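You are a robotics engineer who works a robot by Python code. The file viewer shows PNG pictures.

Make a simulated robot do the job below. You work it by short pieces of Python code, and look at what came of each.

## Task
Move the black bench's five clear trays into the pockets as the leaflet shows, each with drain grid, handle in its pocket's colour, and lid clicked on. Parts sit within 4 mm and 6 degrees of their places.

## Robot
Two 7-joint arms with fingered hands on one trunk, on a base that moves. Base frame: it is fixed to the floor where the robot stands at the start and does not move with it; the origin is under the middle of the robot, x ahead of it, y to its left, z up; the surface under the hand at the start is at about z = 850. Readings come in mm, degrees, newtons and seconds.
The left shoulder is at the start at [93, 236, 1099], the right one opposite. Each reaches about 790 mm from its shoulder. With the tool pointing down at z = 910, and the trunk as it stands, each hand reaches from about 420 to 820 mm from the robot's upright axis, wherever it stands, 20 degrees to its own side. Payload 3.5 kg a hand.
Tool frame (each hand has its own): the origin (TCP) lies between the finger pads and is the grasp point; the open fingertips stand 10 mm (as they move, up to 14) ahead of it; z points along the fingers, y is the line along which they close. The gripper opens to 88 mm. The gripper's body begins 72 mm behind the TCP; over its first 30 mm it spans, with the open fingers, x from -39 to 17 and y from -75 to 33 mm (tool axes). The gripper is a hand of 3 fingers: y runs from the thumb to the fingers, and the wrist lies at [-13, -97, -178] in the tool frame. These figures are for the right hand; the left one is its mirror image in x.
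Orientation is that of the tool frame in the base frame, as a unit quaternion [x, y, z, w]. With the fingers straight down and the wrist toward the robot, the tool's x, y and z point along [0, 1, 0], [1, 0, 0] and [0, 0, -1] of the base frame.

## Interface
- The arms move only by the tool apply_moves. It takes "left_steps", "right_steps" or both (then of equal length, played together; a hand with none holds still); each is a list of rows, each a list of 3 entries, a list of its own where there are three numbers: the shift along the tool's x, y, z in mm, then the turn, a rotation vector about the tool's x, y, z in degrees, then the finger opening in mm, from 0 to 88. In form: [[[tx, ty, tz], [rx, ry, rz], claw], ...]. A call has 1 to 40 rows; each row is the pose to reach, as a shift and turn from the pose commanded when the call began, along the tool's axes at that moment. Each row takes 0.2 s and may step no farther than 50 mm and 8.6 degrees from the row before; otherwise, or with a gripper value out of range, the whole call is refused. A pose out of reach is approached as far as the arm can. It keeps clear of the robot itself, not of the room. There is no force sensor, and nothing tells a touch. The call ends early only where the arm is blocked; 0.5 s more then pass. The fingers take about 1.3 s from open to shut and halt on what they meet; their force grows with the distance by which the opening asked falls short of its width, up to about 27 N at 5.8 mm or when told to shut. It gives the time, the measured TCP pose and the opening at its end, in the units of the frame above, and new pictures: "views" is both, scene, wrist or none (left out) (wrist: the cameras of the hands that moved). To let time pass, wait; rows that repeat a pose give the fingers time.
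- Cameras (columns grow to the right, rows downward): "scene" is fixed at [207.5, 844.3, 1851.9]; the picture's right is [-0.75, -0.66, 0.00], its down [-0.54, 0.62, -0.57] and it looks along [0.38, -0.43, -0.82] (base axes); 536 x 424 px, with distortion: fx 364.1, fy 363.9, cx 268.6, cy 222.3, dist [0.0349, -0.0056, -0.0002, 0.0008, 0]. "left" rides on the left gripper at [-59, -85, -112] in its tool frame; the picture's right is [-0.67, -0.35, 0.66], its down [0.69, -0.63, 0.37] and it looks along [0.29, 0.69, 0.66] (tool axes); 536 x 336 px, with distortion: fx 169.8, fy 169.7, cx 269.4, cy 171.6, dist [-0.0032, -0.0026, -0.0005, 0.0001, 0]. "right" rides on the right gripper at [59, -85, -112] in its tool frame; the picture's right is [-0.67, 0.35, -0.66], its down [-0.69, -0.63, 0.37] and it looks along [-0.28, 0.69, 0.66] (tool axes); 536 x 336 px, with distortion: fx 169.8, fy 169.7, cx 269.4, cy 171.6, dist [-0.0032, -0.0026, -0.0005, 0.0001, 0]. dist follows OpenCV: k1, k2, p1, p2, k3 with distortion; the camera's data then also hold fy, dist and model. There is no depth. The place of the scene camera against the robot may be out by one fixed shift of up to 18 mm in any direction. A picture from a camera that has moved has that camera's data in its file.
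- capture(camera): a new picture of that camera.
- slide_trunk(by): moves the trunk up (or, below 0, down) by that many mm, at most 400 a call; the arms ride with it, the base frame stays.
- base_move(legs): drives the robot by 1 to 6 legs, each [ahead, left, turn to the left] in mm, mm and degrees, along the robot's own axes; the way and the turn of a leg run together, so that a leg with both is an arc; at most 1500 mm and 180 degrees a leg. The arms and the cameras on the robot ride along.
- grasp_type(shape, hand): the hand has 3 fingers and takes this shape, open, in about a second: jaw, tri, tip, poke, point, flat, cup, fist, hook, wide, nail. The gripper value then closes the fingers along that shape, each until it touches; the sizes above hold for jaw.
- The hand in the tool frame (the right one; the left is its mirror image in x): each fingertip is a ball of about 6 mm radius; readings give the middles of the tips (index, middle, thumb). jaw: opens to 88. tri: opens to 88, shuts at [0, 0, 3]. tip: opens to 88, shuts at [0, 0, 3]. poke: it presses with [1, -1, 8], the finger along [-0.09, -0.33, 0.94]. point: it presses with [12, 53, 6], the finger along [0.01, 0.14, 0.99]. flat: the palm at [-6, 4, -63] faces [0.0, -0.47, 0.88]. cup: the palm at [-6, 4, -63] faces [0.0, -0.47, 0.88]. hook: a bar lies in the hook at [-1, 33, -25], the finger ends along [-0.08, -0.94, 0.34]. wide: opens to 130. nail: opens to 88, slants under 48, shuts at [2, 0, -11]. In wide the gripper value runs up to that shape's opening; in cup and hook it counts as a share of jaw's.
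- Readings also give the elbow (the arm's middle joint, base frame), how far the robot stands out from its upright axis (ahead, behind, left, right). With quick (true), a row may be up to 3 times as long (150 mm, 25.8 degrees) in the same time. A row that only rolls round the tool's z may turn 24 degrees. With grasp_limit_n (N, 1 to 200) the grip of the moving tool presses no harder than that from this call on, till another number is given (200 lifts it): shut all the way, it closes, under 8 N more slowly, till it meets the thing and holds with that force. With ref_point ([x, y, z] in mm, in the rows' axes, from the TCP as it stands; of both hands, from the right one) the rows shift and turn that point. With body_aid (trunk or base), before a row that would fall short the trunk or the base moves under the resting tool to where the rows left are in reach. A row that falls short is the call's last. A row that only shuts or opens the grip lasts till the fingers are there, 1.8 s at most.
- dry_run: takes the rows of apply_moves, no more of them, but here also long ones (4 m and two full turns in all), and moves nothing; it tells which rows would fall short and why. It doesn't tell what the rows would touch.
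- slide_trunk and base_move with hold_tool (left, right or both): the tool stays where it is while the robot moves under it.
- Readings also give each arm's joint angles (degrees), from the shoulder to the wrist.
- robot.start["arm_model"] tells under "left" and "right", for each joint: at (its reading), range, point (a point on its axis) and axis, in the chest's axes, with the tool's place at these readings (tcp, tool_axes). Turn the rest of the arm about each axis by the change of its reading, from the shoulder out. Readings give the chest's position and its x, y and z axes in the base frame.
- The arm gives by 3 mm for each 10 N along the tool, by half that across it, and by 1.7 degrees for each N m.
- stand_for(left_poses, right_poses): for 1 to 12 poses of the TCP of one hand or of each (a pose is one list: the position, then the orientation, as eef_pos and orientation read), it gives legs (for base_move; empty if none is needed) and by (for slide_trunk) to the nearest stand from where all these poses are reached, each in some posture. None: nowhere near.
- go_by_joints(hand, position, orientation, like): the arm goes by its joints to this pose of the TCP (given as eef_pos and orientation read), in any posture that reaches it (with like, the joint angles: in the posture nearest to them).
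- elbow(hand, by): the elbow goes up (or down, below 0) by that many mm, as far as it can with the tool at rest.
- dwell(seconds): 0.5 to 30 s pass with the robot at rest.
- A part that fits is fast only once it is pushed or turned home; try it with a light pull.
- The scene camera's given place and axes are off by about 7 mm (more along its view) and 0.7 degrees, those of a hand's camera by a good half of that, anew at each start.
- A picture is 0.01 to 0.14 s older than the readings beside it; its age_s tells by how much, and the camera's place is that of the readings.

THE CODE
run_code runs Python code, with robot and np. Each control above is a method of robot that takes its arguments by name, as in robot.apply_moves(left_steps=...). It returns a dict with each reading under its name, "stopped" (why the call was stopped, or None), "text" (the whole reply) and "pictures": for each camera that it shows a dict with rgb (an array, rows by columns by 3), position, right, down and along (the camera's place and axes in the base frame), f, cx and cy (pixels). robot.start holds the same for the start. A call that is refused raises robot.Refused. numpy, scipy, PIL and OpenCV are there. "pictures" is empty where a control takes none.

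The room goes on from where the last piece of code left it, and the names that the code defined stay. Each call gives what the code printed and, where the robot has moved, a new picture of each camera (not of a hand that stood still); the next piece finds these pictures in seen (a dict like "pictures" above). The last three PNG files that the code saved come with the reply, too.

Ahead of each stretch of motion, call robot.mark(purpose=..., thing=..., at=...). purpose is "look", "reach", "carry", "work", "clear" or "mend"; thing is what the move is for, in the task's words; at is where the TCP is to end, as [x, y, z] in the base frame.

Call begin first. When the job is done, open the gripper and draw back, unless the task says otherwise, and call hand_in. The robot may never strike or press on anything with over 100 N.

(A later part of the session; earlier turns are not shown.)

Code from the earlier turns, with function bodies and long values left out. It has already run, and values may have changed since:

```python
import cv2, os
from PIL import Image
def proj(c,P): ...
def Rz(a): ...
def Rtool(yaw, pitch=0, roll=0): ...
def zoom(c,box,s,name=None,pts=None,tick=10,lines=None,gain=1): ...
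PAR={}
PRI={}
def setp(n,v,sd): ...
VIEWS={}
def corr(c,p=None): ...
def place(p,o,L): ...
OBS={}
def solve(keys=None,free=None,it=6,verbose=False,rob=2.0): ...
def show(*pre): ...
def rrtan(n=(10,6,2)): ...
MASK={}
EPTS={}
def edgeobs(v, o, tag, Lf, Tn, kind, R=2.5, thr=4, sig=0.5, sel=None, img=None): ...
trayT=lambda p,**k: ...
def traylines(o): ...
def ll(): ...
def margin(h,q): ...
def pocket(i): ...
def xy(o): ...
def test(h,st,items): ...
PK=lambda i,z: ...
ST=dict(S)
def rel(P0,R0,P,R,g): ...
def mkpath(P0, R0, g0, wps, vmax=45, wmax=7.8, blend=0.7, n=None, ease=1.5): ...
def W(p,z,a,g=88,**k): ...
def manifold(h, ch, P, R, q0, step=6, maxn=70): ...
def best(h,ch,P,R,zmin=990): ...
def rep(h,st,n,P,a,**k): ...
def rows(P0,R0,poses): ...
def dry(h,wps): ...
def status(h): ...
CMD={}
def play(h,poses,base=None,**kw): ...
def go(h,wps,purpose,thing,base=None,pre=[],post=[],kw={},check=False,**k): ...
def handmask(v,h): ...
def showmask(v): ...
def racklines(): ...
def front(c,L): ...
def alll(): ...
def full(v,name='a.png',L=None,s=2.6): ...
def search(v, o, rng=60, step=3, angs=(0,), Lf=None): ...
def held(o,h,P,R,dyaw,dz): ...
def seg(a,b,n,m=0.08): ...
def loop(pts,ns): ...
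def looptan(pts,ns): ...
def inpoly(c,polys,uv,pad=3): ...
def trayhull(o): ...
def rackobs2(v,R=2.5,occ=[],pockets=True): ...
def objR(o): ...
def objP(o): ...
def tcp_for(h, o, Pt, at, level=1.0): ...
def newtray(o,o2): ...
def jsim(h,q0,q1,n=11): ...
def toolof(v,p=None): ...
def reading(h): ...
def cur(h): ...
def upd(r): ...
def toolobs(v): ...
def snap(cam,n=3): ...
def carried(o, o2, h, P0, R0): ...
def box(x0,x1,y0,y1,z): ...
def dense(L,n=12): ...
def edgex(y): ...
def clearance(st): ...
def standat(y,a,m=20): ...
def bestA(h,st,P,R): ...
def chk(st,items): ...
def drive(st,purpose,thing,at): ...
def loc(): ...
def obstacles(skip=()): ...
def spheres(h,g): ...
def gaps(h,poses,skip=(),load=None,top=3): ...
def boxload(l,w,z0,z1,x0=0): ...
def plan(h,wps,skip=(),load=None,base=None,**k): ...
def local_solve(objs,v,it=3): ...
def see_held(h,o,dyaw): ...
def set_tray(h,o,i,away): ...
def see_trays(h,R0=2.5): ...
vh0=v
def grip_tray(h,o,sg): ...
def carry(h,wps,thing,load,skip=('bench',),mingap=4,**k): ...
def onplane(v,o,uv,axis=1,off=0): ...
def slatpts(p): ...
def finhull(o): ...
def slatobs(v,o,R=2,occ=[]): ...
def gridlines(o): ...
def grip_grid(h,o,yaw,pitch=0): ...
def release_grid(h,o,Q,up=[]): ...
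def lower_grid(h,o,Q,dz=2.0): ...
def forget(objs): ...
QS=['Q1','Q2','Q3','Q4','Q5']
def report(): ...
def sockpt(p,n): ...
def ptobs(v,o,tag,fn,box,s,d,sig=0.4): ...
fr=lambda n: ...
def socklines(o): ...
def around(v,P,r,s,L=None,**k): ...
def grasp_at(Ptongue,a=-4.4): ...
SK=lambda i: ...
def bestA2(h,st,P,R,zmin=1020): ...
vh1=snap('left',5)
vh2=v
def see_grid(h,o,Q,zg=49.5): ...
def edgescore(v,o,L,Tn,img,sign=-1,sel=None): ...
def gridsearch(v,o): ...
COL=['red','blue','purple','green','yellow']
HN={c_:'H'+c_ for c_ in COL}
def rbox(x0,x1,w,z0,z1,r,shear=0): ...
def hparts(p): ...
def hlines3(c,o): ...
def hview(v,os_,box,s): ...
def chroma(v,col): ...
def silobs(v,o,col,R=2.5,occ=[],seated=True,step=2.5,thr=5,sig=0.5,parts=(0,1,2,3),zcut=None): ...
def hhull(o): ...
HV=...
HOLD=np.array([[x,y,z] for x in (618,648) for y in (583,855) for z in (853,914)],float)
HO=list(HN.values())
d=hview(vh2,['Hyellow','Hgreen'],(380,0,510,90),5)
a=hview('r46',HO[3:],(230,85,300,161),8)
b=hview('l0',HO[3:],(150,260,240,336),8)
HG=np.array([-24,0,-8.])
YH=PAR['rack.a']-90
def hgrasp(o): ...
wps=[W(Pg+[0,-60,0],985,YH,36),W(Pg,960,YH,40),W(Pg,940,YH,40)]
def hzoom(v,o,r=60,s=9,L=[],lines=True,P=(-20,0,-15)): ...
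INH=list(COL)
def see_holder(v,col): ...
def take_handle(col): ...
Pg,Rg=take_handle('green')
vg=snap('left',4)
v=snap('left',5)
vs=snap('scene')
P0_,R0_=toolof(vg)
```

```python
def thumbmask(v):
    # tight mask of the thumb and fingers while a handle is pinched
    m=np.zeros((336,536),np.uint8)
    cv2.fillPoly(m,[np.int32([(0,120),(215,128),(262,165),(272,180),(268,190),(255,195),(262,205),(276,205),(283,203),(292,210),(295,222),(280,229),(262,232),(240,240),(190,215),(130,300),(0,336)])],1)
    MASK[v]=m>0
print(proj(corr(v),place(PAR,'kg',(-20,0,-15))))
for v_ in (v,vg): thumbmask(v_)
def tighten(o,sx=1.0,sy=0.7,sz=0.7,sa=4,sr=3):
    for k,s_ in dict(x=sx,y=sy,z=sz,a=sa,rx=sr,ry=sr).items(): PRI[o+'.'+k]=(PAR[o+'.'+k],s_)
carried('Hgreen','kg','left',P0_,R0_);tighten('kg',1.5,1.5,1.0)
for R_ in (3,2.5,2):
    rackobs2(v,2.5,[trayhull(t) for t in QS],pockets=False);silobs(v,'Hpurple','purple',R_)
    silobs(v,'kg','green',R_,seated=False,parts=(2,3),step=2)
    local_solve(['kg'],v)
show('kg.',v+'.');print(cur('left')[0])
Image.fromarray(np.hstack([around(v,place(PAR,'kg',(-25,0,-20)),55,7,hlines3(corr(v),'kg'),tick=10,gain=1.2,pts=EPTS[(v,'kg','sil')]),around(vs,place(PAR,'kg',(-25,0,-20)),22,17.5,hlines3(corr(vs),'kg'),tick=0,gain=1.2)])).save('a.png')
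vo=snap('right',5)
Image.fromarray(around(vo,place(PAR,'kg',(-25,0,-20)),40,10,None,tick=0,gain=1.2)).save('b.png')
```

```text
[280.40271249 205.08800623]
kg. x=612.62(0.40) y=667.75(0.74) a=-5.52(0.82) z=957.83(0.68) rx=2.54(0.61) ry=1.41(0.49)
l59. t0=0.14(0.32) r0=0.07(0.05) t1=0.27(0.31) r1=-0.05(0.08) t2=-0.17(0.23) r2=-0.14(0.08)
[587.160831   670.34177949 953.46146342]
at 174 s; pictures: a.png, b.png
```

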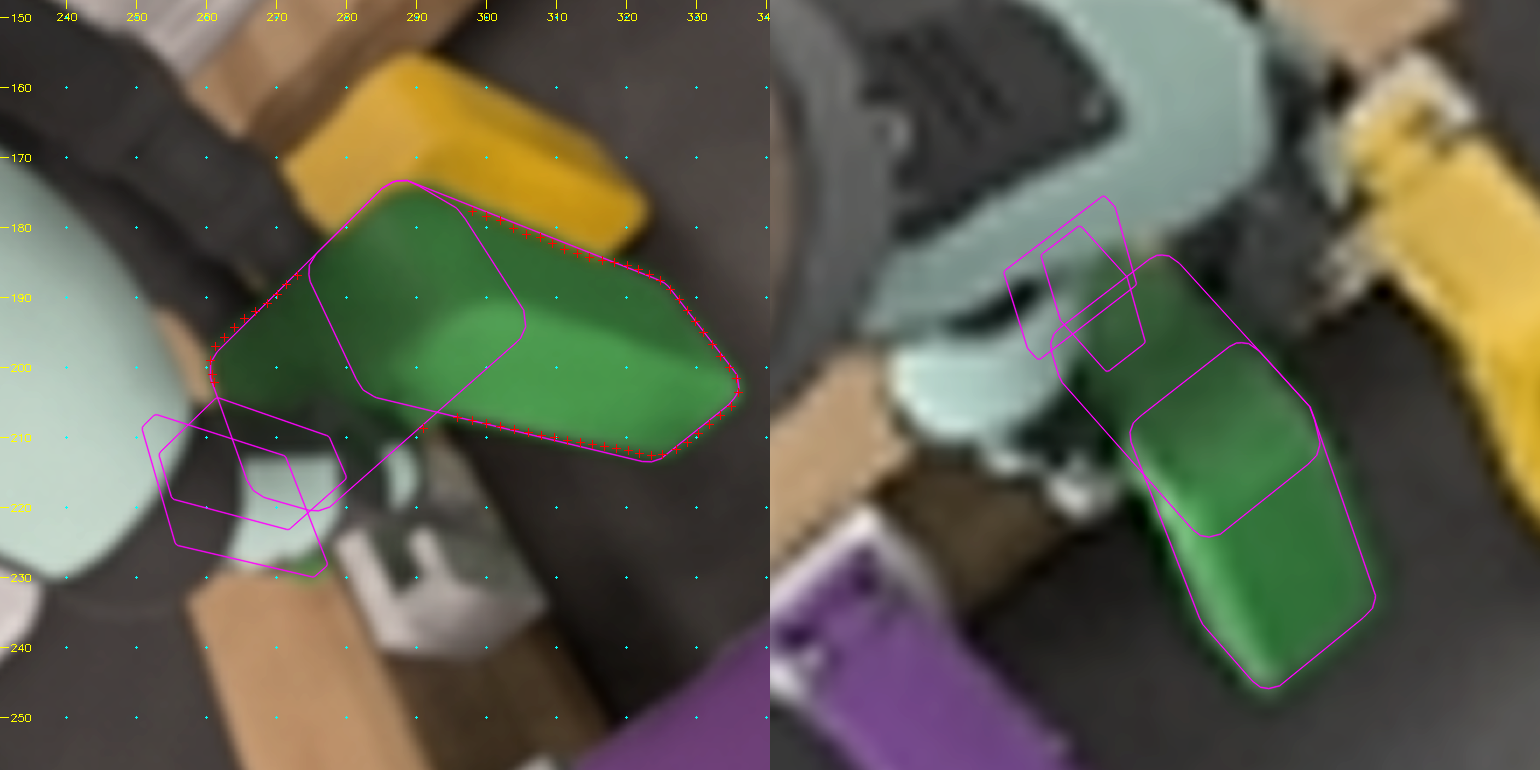

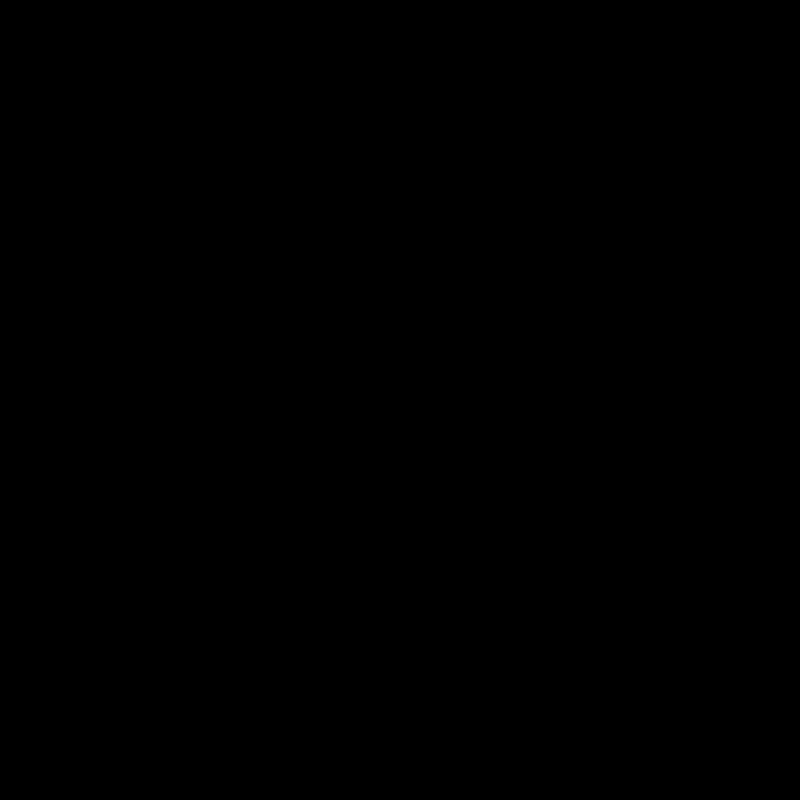

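```python
vk=v
for o in HO: setp(o+'.rx',0,1.0);setp(o+'.ry',0,3)
setp('N.lw',24,1);PRI['N.tt']=(4.2,0.4);PRI['N.tw']=(19.7,0.4)
def hparts(p):
    g=lambda n:p['N.'+n]
    return [rbox(-g('tt')/2,g('tt')/2,g('tw'),-g('th'),0,0.6),rbox(-g('x0')-2,0,g('nw'),-g('th')+4,g('nz'),0.6),
            rbox(-g('x1'),-g('x0'),g('bw'),g('zt')-g('ah'),g('zt'),g('r')),rbox(-g('x1'),-g('x1')+g('lt'),g('lw'),g('zt')-g('lh'),g('zt'),g('r2'),g('lean'))]
setp('N.r2',4,2)
HV2=HV+[('l56','green',[]),('l56','purple',[]),(vg,'purple',[]),(vk,'purple',[])]
for R_ in (2,1.5,1.5):
    for v_,c_,oc in HV2:
        occ=sum([[HOLD] if q=='h' else [trayhull(q)] if q=='Q1' else hhull(HN[q]) for q in oc],[])
        silobs(v_,HN[c_],c_,R_,occ,step=2)
    rackobs2(vg,2.5,[trayhull(t) for t in QS],pockets=False)
    silobs(vk,'kg','green',2,seated=False,parts=(2,3),step=2)
    VV=[vg,vk,'l56',vh0,vh1,vh2]
    rackobs2(vh1,2,[trayhull(t) for t in QS],pockets=False)
    solve(keys=[k for k in OBS if k[1] in HO+['kg'] or k[0] in VV],free=lambda n:n.split('.')[0] in HO+['N','kg']+VV,it=3)
show('N.',*[o+'.' for o in HO],'kg.')
a=around(vk,place(PAR,'Hpurple',(-25,0,-20)),55,7,hlines3(corr(vk),'Hpurple'),tick=0,gain=1.3);b=around(vk,place(PAR,'kg',(0,8,-24)),16,24,hlines3(corr(vk),'kg'),tick=5,gain=1.3)
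Image.fromarray(np.hstack([a[:768],b])).save('a.png')
```

```text
N. tt=4.16(0.23) tw=19.48(0.16) th=26.00(0.50) nw=8.14(0.41) nz=0.49(0.49) x0=9.93(0.16) x1=49.16(0.22) bw=22.19(0.13) zt=1.14(0.33) ah=15.96(0.40) lt=18.52(0.19) lh=59.35(0.48) lean=8.64(0.59) r=3.06(0.30) ph=28.00(-1.00) pt=8.00(-1.00) lw=24.67(0.14) r2=4.10(0.22)
Hred. x=623.45(0.58) y=833.74(0.42) a=-4.33(0.71) z=918.48(0.98) rx=-0.13(0.56) ry=-1.42(0.83)
Hblue. x=619.75(0.91) y=778.41(0.63) a=-4.90(1.06) z=919.75(1.43) rx=-0.65(0.67) ry=0.04(1.25)
Hpurple. x=613.82(0.30) y=723.74(0.19) a=-5.37(0.19) z=919.80(0.46) rx=-0.72(0.15) ry=-2.37(0.68)
Hgreen. x=609.68(0.16) y=668.97(0.16) a=-4.55(0.32) z=920.01(0.25) rx=0.01(0.25) ry=-2.49(0.64)
Hyellow. x=605.29(0.17) y=613.97(0.18) a=-4.78(0.30) z=919.77(0.24) rx=-0.08(0.23) ry=-2.78(0.65)
kg. x=612.92(0.44) y=669.05(0.86) a=-4.22(0.86) z=957.93(0.76) rx=2.53(0.72) ry=-0.15(0.79)
at 174 s; pictures: a.png
```

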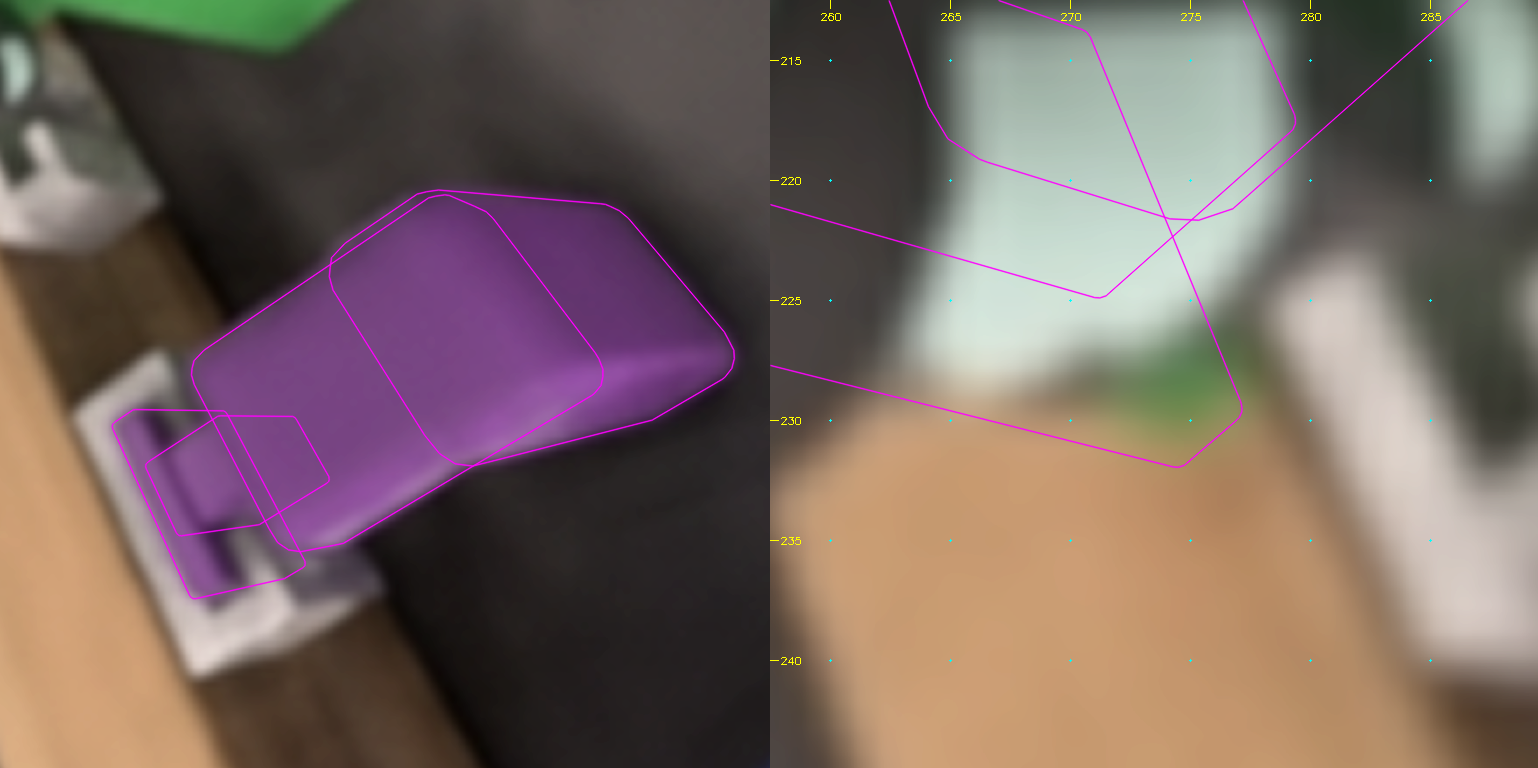

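```python
def hload(o):
    P,R=cur('left');Q=np.vstack([q[::43] for q in hparts(PAR)]);Q=(place(PAR,o,Q)-P)@R
    return (18,np.c_[Q,np.ones(len(Q))])
def slot(i,dz=0): return place(PAR,f'Q{i}',[(PAR['S.xf']+PAR['S.xb'])/2,0,PAR['S.zs']+PAR['N.th']+dz])
def carry_handle(o,col,i,dz=7,zc=None):
    P0,R0=cur('left');Pe,Re=tcp_for('left',o,slot(i,dz),PAR[f'Q{i}.a']);zc=zc or 985
    wps=[(P0+[-12,0,18],R0,0),(np.r_[P0[0]-70,P0[1]-25,zc],Re,0)]
    if P0[1]-Pe[1]>260: wps+=[(np.r_[Pe[0]-8,Pe[1]+110,zc+12],Re,0)]
    wps+=[(Pe+[-3,10,22],Re,0),(Pe,Re,0)]
    ps=plan('left',wps,load=hload(o),skip=('bench','holder'));g=gaps('left',ps,('bench','holder'),hload(o));assert g[0][1][0]>2
    go('left',wps,'carry',col+' handle',check=True);print(ST['left_elbow'],ST['left_fingertips'])
    return P0,R0
def sockobs(v,Q,R=2,occ=[]):
    # outer and inner edges of the socket's top face
    names=['WL','OL','NOL','NIL','IFL','IBL','IBR','IFR','NIR','NOR','OR','WR'];ns=[5,4,1,2,3,9,3,2,1,4,5]
    def Lf(p):
        P=[sockpt(p,n) for n in names];return np.vstack([seg(P[k],P[k+1],ns[k],0.5 if ns[k]==1 else 0.25 if ns[k]<4 else 0.15) for k in range(11)])
    P=np.array([sockpt(PAR,n) for n in names]);Tn=np.vstack([[(P[k+1]-P[k])/np.linalg.norm(P[k+1]-P[k])]*ns[k] for k in range(11)])
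    c=corr(v);return edgeobs(v,Q,'sockE',Lf,Tn,'down',R,thr=6,sig=0.7,sel=~inpoly(c,occ,proj(c,place(PAR,Q,Lf(PAR))),1))
def corner_obs(v,o,col,R=1.5):
    pass
def see_handle(o,o2,col,i,P0,R0,fresh=True,tight=(0.5,0.6,0.6,1,0.8)):
    v=snap('left',5);thumbmask(v);Q=f'Q{i}'
    if fresh: forget([Q]);PRI[Q+'.z']=(871.15,0.25)
    for R_ in (3,2.5,2):
        carried(o,o2,'left',P0,R0);occ=hhull(o2)
        rackobs2(v,2.5,[trayhull(t) for t in QS]+occ+sum([hhull(h_) for h_ in PLACED],[]),pockets=False)
        for t in QS[max(0,i-2):i+1]:
            c=corr(v);edgeobs(v,t,'top',trayT,rrtan(),'ridge',R_,sel=~inpoly(c,occ,proj(c,place(PAR,t,trayT(PAR))),1))
        sockobs(v,Q,min(R_,2),occ)
        local_solve([Q],v)
    carried(o,o2,'left',P0,R0);tighten(o2,*tight);show(o2+'.')
    for R_ in (2.5,2):
        silobs(v,o2,col,R_,seated=False,parts=(2,3),step=2,thr=4);local_solve([o2],v)
    show(o2+'.',Q+'.',v+'.');err(o2,i);hshow(v,o2,Q);return v
def err(o,i):
    Q=f'Q{i}';d=Rz(-PAR[Q+'.a'])@(place(PAR,o,[0,0,-PAR['N.th']])-slot(i,-PAR['N.th']));print('tongue foot rel. slot mouth',d.round(2),'yaw %.1f'%(PAR[o+'.a']-PAR[Q+'.a']))
def hshow(v,o,Q,name='a.png'):
    c=corr(v);L=hlines3(c,o)+socklines(Q)+traylines(Q)[1:2]
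    a=around(v,place(PAR,o,(-15,0,-20)),64,6,L,tick=0,gain=1.2);b=around(v,place(PAR,Q,(-81,8,62)),16,12,L,tick=0,gain=1.2);d=around(v,place(PAR,Q,(-81,8,62)),16,12,None,tick=0,gain=1.2)
    Image.fromarray(np.hstack([a,np.vstack([b,d])])).save(name)
PLACED=[]
P0_,R0_=carry_handle('kg','green',1)
v=see_handle('kg','kg2','green',1,P0_,R0_)
```

```text
8 rows every row is in reach [('Q1s', (np.float64(2.6), 7, 18)), ('Q1', (np.float64(5.6), 7, 31)), ('rack', (np.float64(28.4), 7, 66))]
left pos [496.1 480.1 962.9] yaw -94.1 z-axis [-0.01  -0.048 -0.999] gap 15.4 q [84, 63, -58, 130, 114, -66, 17] stopped None t 176.5
[499.6, 871.4, 1104.2] [[-6.0, 13.0, 2.5], [9.8, 14.4, 3.1], [0.8, -15.1, 2.0]]
kg2. x=522.20(-1.00) y=479.43(-1.00) a=-4.02(-1.00) z=966.05(-1.00) rx=-0.42(-1.00) ry=0.33(-1.00)
kg2. x=521.58(0.27) y=479.50(0.45) a=-5.49(0.55) z=966.13(0.41) rx=-0.32(0.47) ry=0.45(0.37)
Q1. x=603.59(0.37) y=472.92(0.26) a=-5.01(0.19) z=871.22(0.22)
l62. t0=0.40(0.32) r0=-0.00(0.05) t1=0.12(0.28) r1=-0.12(0.06) t2=0.25(0.22) r2=0.06(0.06)
tongue foot rel. slot mouth [-1.13 -0.74  7.55] yaw -0.5
at 176 s; pictures: scene, left, a.png
```

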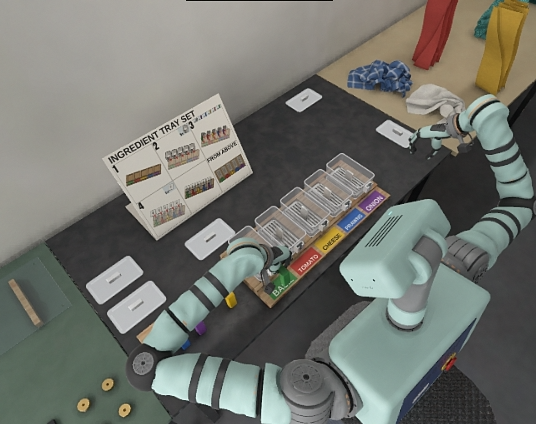

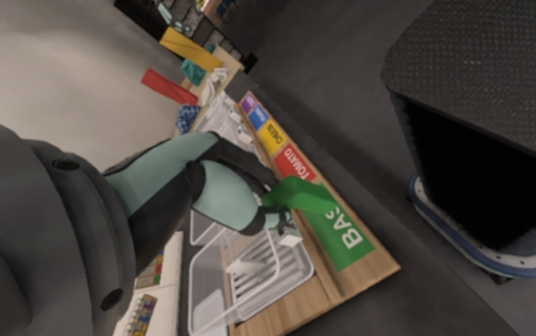

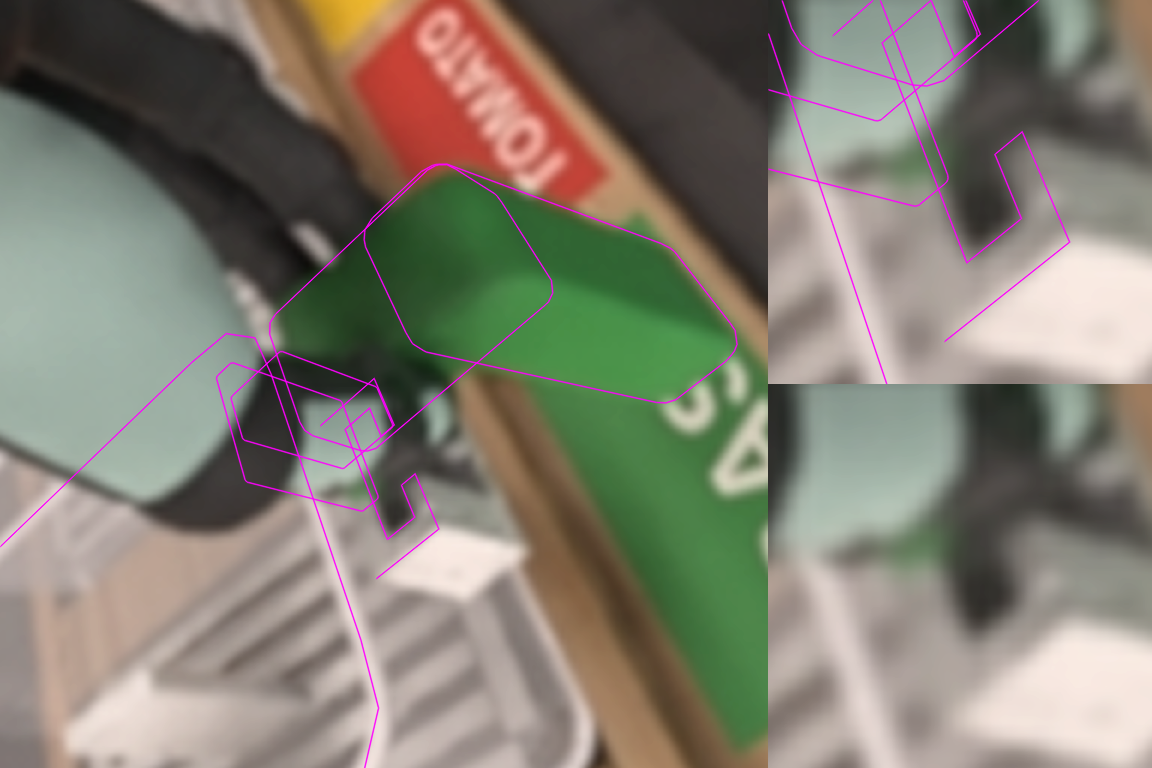

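```python
def feed(o,col,i,depth,bias=(0,0.4),level=1.0,vmax=4):
    P0,R0=cur('left');Q=f'Q{i}';b=Rz(PAR[Q+'.a'])@[bias[0],bias[1],0]
    Pe,Re=tcp_for('left',o,slot(i,-depth)+b,PAR[Q+'.a'],level)
    h0=(place(PAR,o,[0,0,-PAR['N.th']])-slot(i,-PAR['N.th']))[2]
    wps=[(Pe+[0,0,depth+max(h0-3,2.5)],Re,0),(Pe,Re,0)]
    go('left',wps,'work',col+' handle',vmax=vmax,wmax=1.5,blend=0.3,ease=1);print('aim',Pe.round(1),ST['left_fingertips'])
    return P0,R0
PAR['kg2.a']=-5.0
P0_,R0_=feed('kg2','green',1,5)
v=see_handle('kg2','kg3','green',1,P0_,R0_,fresh=True,tight=(1,1,1.5,2,2))
```

```text
left pos [496.4 481.4 950.2] yaw -94.1 z-axis [-0.004 -0.042 -0.999] gap 15.8 q [83, 63, -59, 130, 111, -65, 16] stopped None t 177.8
aim [497.2 481.5 948.8] [[-6.0, 13.0, 2.5], [9.8, 14.4, 3.1], [0.4, -15.5, 2.0]]
kg3. x=523.19(-1.00) y=480.17(-1.00) a=-5.03(-1.00) z=953.51(-1.00) rx=0.08(-1.00) ry=0.08(-1.00)
kg3. x=522.20(0.36) y=479.37(0.74) a=-6.65(0.80) z=953.10(0.66) rx=-0.69(0.62) ry=-0.73(0.45)
Q1. x=603.19(0.44) y=472.71(0.27) a=-4.73(0.22) z=871.13(0.22)
l63. t0=0.28(0.33) r0=0.03(0.05) t1=-0.35(0.28) r1=-0.01(0.06) t2=-1.33(0.22) r2=0.02(0.06)
tongue foot rel. slot mouth [ 0.41 -0.36 -5.4 ] yaw -1.9
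at 178 s; pictures: scene, left, a.png
```

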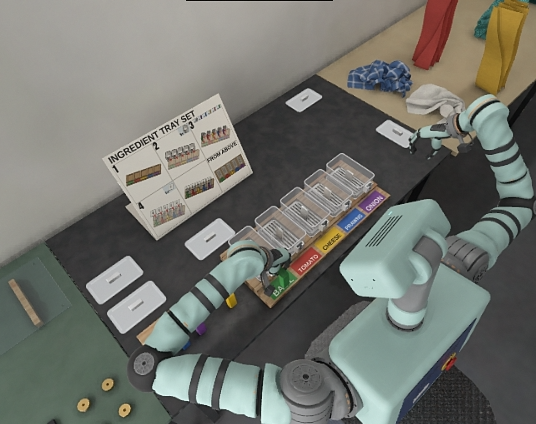

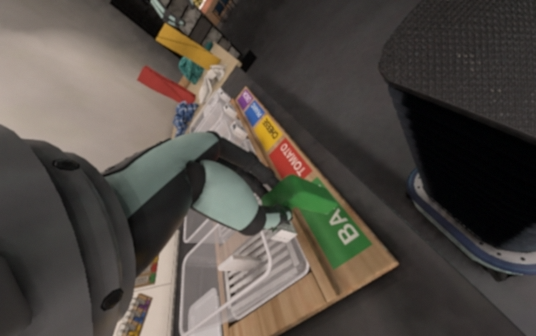

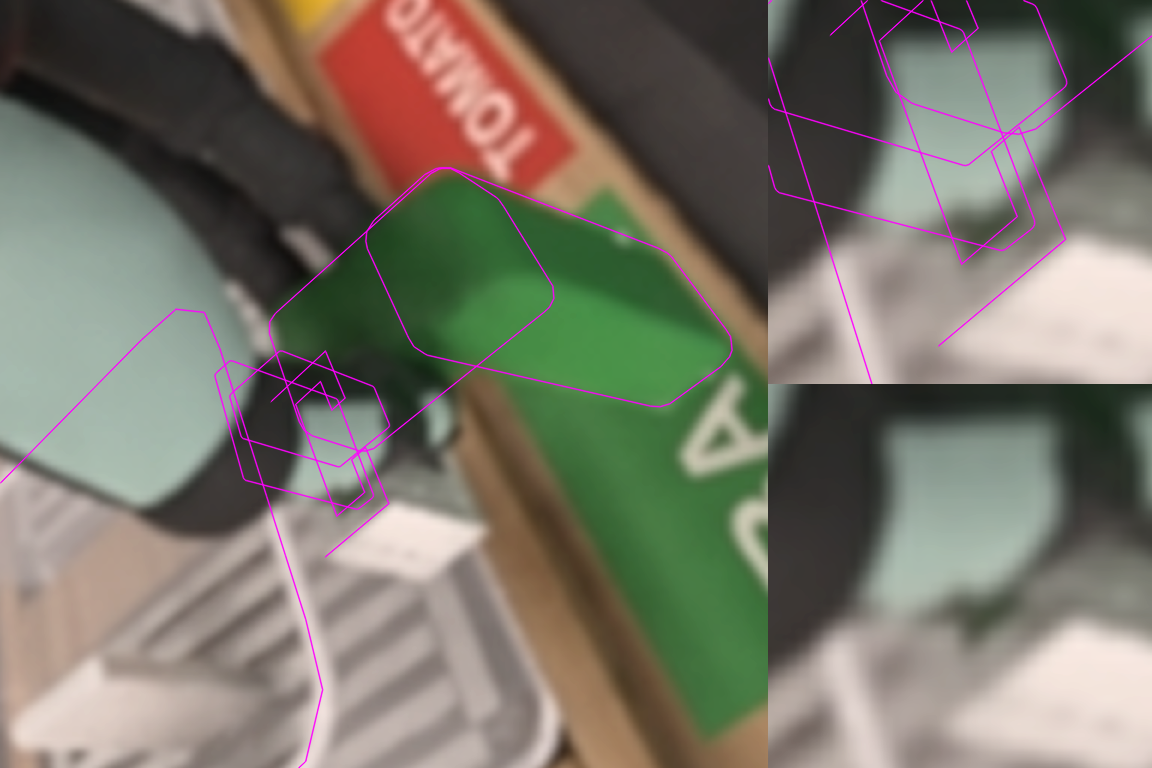

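```python
def push(o,col,dz,vmax=5,hold=1):
    P0,R0=cur('left');Pc,Rc=CMD['left'];Pe=Pc+[0,0,-dz]
    go('left',[(Pe,Rc,0)],'work',col+' handle',vmax=vmax,ease=1,base=CMD['left'],post=[(Pe,Rc,0)]*hold);print('aim',Pe.round(1),ST['left_fingertips'])
    return P0,R0
P0_,R0_=push('kg3','green',18.8)
v=see_handle('kg3','kg4','green',1,P0_,R0_,fresh=True,tight=(1,1,2.5,2,3));print(cur('left')[0])
vs=snap('scene');Image.fromarray(around(vs,place(PAR,'Q1',(-80,0,50)),35,10,hlines3(corr(vs),'kg4')+traylines('Q1')[:2],tick=0)).save('b.png')
```

```text
left pos [497.4 480.5 931.3] yaw -94.1 z-axis [-0.002 -0.042 -0.999] gap 16.3 q [80, 62, -60, 130, 108, -64, 16] stopped None t 179.4
aim [497.2 481.5 930. ] [[-3.6, 13.2, 3.4], [9.1, 14.2, 3.1], [0.4, -15.5, 2.0]]
kg4. x=521.44(-1.00) y=478.64(-1.00) a=-6.67(-1.00) z=935.41(-1.00) rx=-0.70(-1.00) ry=-0.69(-1.00)
kg4. x=522.03(0.39) y=477.44(0.73) a=-5.08(0.71) z=934.87(0.69) rx=-0.01(0.60) ry=-2.17(0.46)
Q1. x=602.41(0.50) y=472.81(0.28) a=-4.98(0.24) z=871.23(0.22)
l64. t0=0.41(0.31) r0=-0.07(0.05) t1=-0.43(0.26) r1=-0.06(0.06) t2=-0.58(0.23) r2=0.04(0.06)
tongue foot rel. slot mouth [  1.87  -2.37 -23.71] yaw -0.1
[497.08610825 480.57558893 931.11542035]
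at 179 s; pictures: scene, left, a.png, b.png
```

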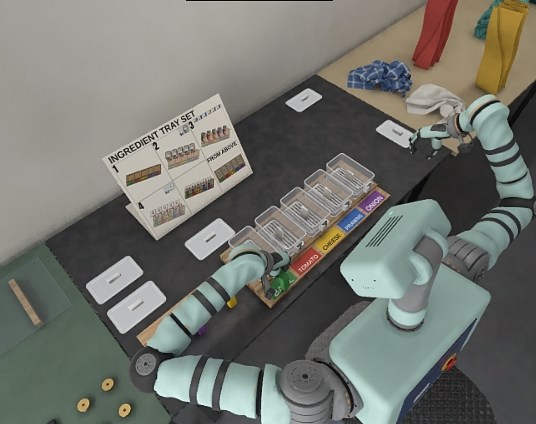

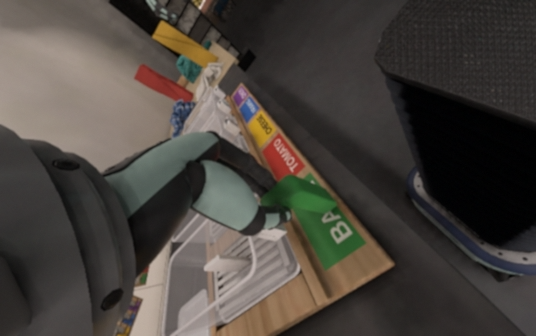

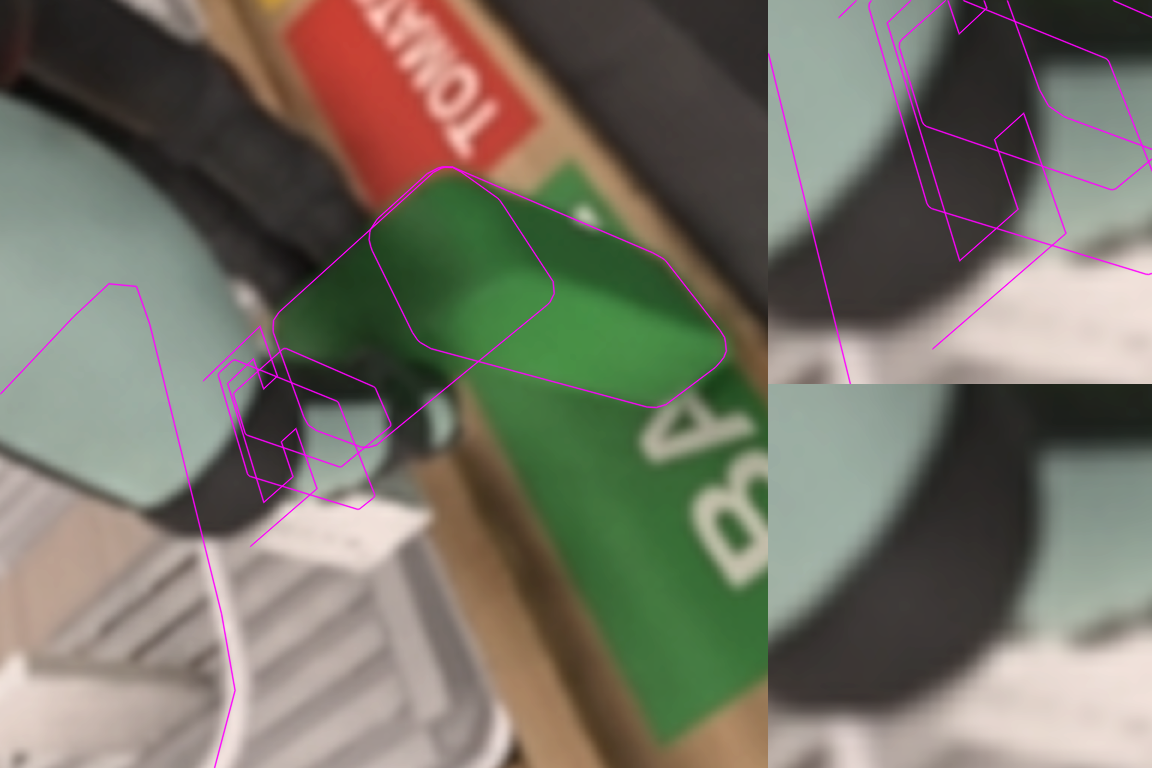

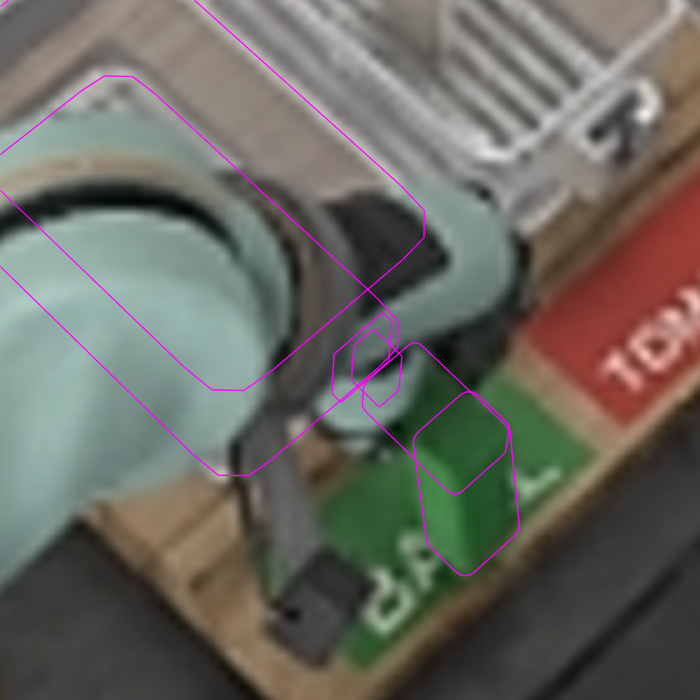

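```python
def inslot(o,i,sig=0.6):
    Q=f'Q{i}'
    def f(p):
        Rq=Rz(-p[Q+'.a']);s=place(p,Q,[(p['S.xf']+p['S.xb'])/2,0,p['S.zs']])
        return np.concatenate([(Rq@(place(p,o,[0,0,z])-s))[:2] for z in (-5,-24)])/sig
    OBS[('tie',o,'slot')]=f
vpush=v
for R_ in (2,2):
    inslot('kg4',1);silobs(v,'kg4','green',R_,seated=False,parts=(2,3),step=2,thr=4);local_solve(['kg4'],v)
show('kg4.');err('kg4',1)
ims=[zoom(VIEWS[q],(250,165,345,245),5,tick=10,gain=1.3) for q in (vk,'l62','l63','l64')]
Image.fromarray(np.vstack([np.hstack(ims[:2]),np.hstack(ims[2:])])).save('a.png')
for q in (vk,'l62','l63','l64'): print(q,toolof(q)[0].round(1),VIEWS[q]['tips'].tolist())
```

```text
kg4. x=521.33(0.33) y=479.38(0.43) a=-4.08(0.59) z=936.55(0.49) rx=-0.52(0.58) ry=-2.78(0.42)
tongue foot rel. slot mouth [  1.28  -0.71 -22.02] yaw 0.9
l59 [586.9 670.5 953.2] [[-4.2, 13.1, 3.0], [8.6, 15.0, 3.0], [-0.1, -14.9, 2.2]]
l62 [496.2 480.5 961.5] [[-6.0, 13.0, 2.5], [9.8, 14.4, 3.1], [0.8, -15.1, 2.0]]
l63 [497.9 481.3 948.8] [[-6.0, 13.0, 2.5], [9.8, 14.4, 3.1], [0.4, -15.5, 2.0]]
l64 [497.  480.6 931.2] [[-3.6, 13.2, 3.4], [9.1, 14.2, 3.1], [0.4, -15.5, 2.0]]
at 179 s; pictures: a.png
```

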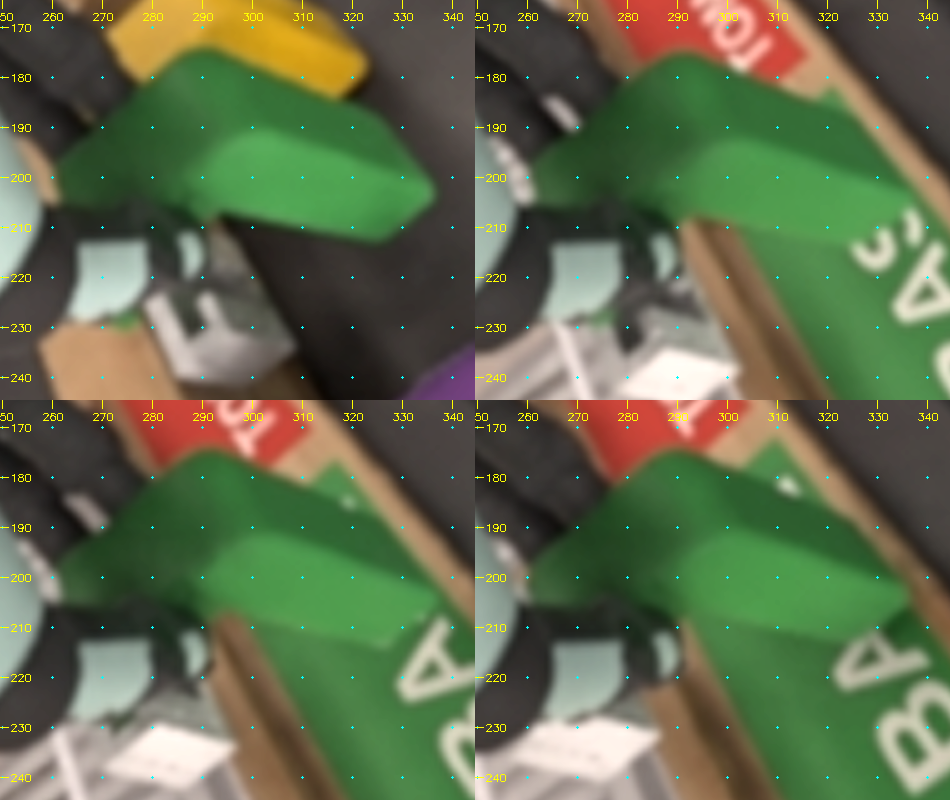

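```python
print(CMD['left'][0], reading('left')[0])
P0_,R0_=push('kg4','green',2.5)
print(reading('left')[0],ST['stopped'])
inslot('kg5',1) if 'kg5.x' in PAR else None
v=snap('left',5);thumbmask(v)
carried('kg4','kg5','left',P0_,R0_);tighten('kg5',1,1,2.5,2,2);inslot('kg5',1)
for R_ in (2.5,2):
    occ=hhull('kg5')
    rackobs2(v,2.5,[trayhull(t) for t in QS]+occ,pockets=False)
    silobs(v,'kg5','green',R_,seated=False,parts=(2,3),step=2,thr=4);local_solve(['kg5'],v)
show('kg5.','Q1.');err('kg5',1);hshow(v,'kg5','Q1')
```

```text
[497.24415923 481.48829898 929.9786974 ] [497.4 480.5 931.3]
left pos [496.  481.7 929.8] yaw -94.0 z-axis [-0.001 -0.042 -0.999] gap 15.9 q [80, 62, -60, 130, 107, -64, 16] stopped None t 179.9
aim [497.2 481.5 927.5] [[-6.5, 12.8, 2.9], [7.8, 14.1, 2.1], [-1.0, -15.3, 1.6]]
[496.  481.7 929.8] None
kg5. x=519.54(0.34) y=479.40(0.43) a=-4.36(0.56) z=935.57(0.54) rx=0.13(0.57) ry=-4.36(0.40)
Q1. x=602.41(0.50) y=472.81(0.28) a=-4.98(0.24) z=871.23(0.22)
tongue foot rel. slot mouth [  0.21  -0.55 -22.95] yaw 0.6
at 180 s; pictures: scene, a.png
```

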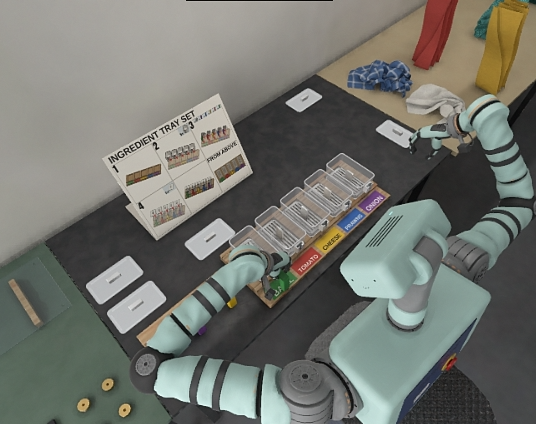

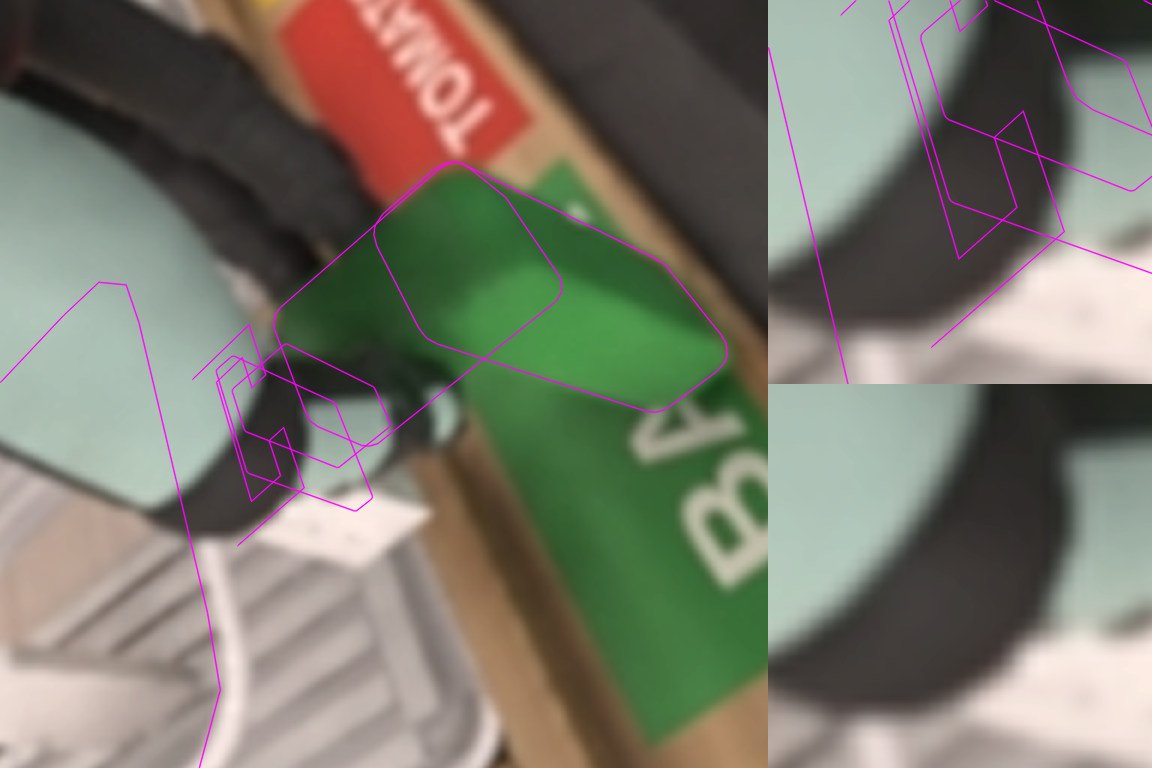

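```python
vpress=v
P0_,R0_=push('kg5','green',-8,vmax=4)
print(reading('left')[0],ST['stopped'])
v=snap('left',5);thumbmask(v)
from PIL import Image
def pair(va,vb,box=(200,130,400,330),s=4,fn='a.png'):
    ims=[Image.fromarray(np.clip(VIEWS[q]['rgb'],0,255).astype(np.uint8)).crop(box).resize(((box[2]-box[0])*s,(box[3]-box[1])*s),Image.BICUBIC) for q in (va,vb)]
    im=Image.new('RGB',(ims[0].width*2,ims[0].height));im.paste(ims[0],(0,0));im.paste(ims[1],(ims[0].width,0));im.save(fn)
print(VIEWS[v].keys())
pair(vpress,v)
```

```text
left pos [497.1 481.4 936.6] yaw -94.1 z-axis [-0.004 -0.042 -0.999] gap 15.5 q [81, 62, -59, 130, 109, -64, 16] stopped None t 181.2
aim [497.2 481.5 935.5] [[-4.8, 13.8, 3.0], [9.2, 13.9, 2.5], [-0.3, -14.7, 1.3]]
[497.1 481.4 936.6] None
dict_keys(['position', 'right', 'down', 'along', 'f', 'cx', 'cy', 'fy', 'dist', 'model', 'age_s', 'rgb', 'sd', 'cam', 'name', 'tool', 'tips'])
at 181 s; pictures: scene, left, a.png
```

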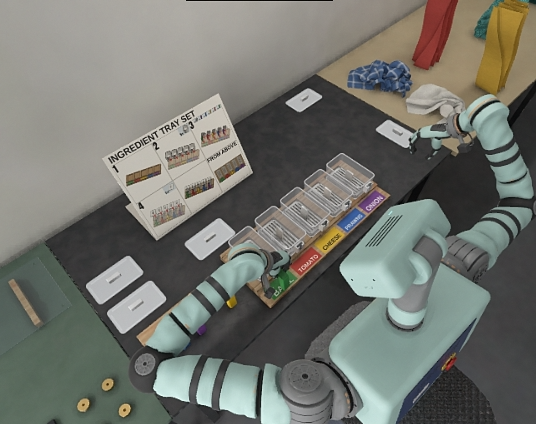

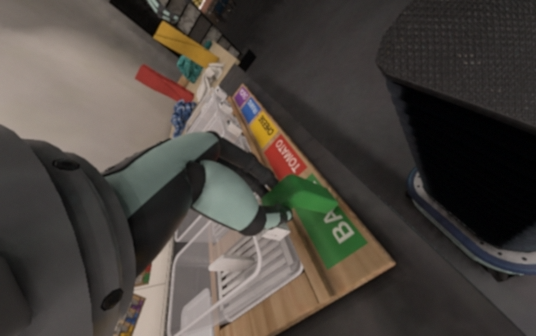

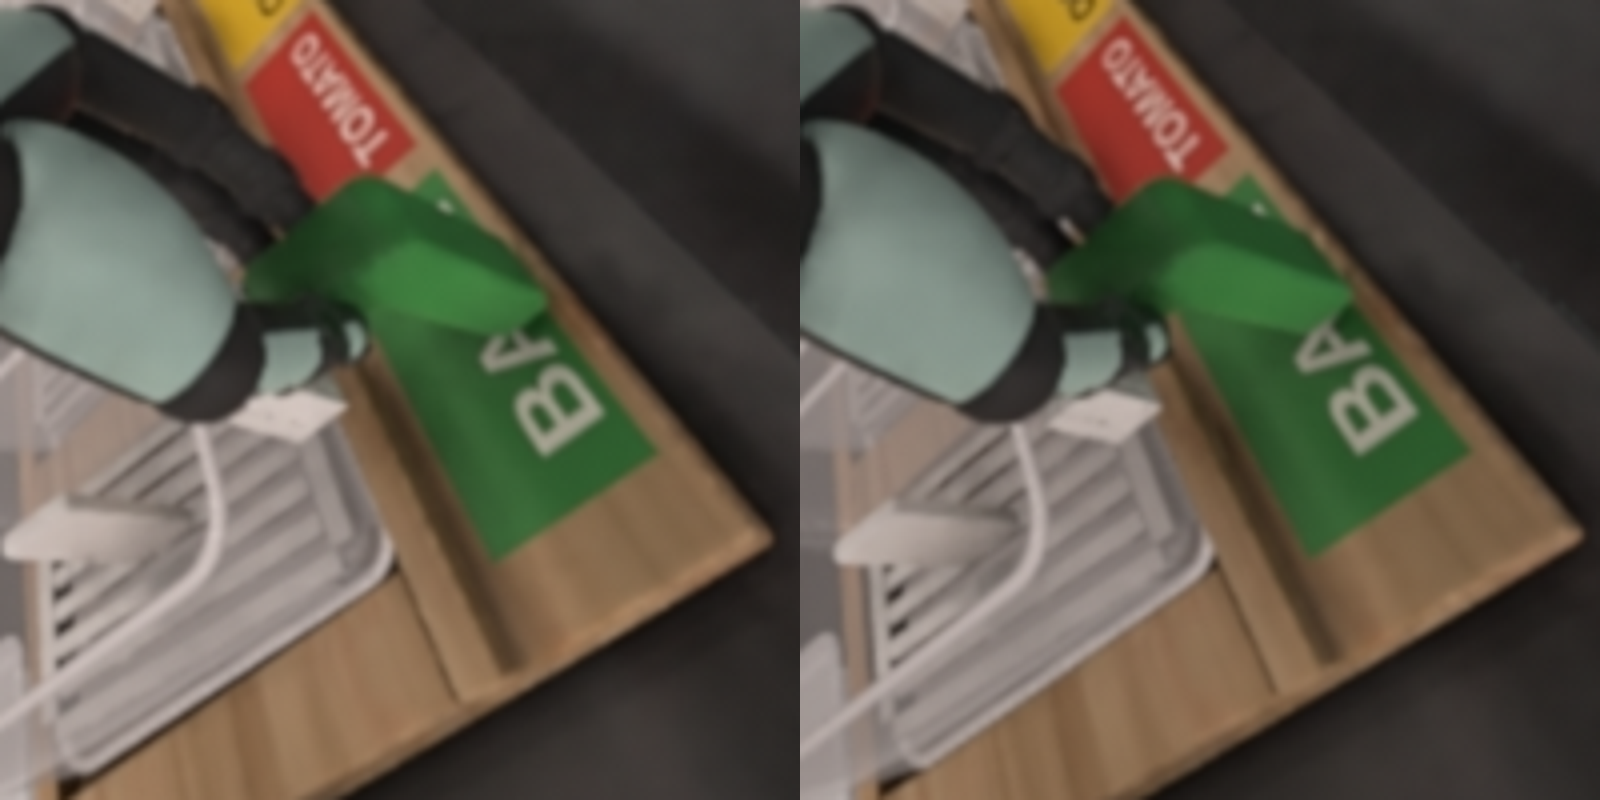

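```python
vpull=v
rackobs2(v,2.5,[trayhull(t) for t in QS]+hhull('kg5'),pockets=False);local_solve([],v)
S=np.vstack(socklines('Q1')) if False else None
pts=place(PAR,'Q1',np.array([[PAR['S.xf'],14,PAR['S.zs']],[PAR['S.xf'],14,PAR['S.zs']-25],[-72.4,25,69.3]]))
for q,dz in ((vpress,0),(vpull,0),(vpull,3),(vpull,6)):
    print(q,dz,((proj(corr(q),pts+[0,0,dz])-[200,130])*4).round(0).tolist())
print([ (k,round(PAR[k],2)) for k in PAR if k.startswith('S.') or k.startswith('N.')])
print(toolof(vpress)[0],toolof(vpull)[0])
```

```text
l66 0 [[249.0, 391.0], [324.0, 411.0], [196.0, 468.0]]
l67 0 [[273.0, 393.0], [344.0, 411.0], [223.0, 467.0]]
l67 3 [[264.0, 390.0], [336.0, 409.0], [212.0, 466.0]]
l67 6 [[254.0, 388.0], [328.0, 407.0], [201.0, 464.0]]
[('S.xo', np.float64(-87.78)), ('S.wo', np.float64(30.37)), ('S.zs', np.float64(61.37)), ('S.xf', np.float64(-84.55)), ('S.xb', np.float64(-78.17)), ('S.wi', np.float64(21.98)), ('S.wn', np.float64(9.87)), ('S.xw', -73.5), ('N.tt', np.float64(4.16)), ('N.tw', np.float64(19.48)), ('N.th', np.float64(26.0)), ('N.nw', np.float64(8.14)), ('N.nz', np.float64(0.49)), ('N.x0', np.float64(9.93)), ('N.x1', np.float64(49.16)), ('N.bw', np.float64(22.19)), ('N.zt', np.float64(1.14)), ('N.ah', np.float64(15.96)), ('N.lt', np.float64(18.52)), ('N.lh', np.float64(59.35)), ('N.lean', np.float64(8.64)), ('N.r', np.float64(3.06)), ('N.ph', 28.0), ('N.pt', 8.0), ('N.lw', np.float64(24.67)), ('N.r2', np.float64(4.1))]
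[496.23263177 481.06703827 929.58069198] [497.35476951 481.21258988 936.17718246]
at 181 s; pictures: none, as the robot has not moved
```

```python
P0_,R0_=push('kg5','green',7,vmax=5,hold=0)
vdn=snap('left',4)
Pc,Rc=CMD['left']
import inspect
pair(vpress,vdn)
```

```text
left pos [497.9 481.8 930.3] yaw -94.0 z-axis [-0.001 -0.04  -0.999] gap 15.5 q [80, 62, -60, 130, 108, -64, 16] stopped None t 182.3
aim [497.2 481.5 928.5] [[-11.8, 10.9, 3.6], [8.0, 13.7, 1.8], [-2.9, -15.0, 2.4]]
at 182 s; pictures: scene, left, a.png
```

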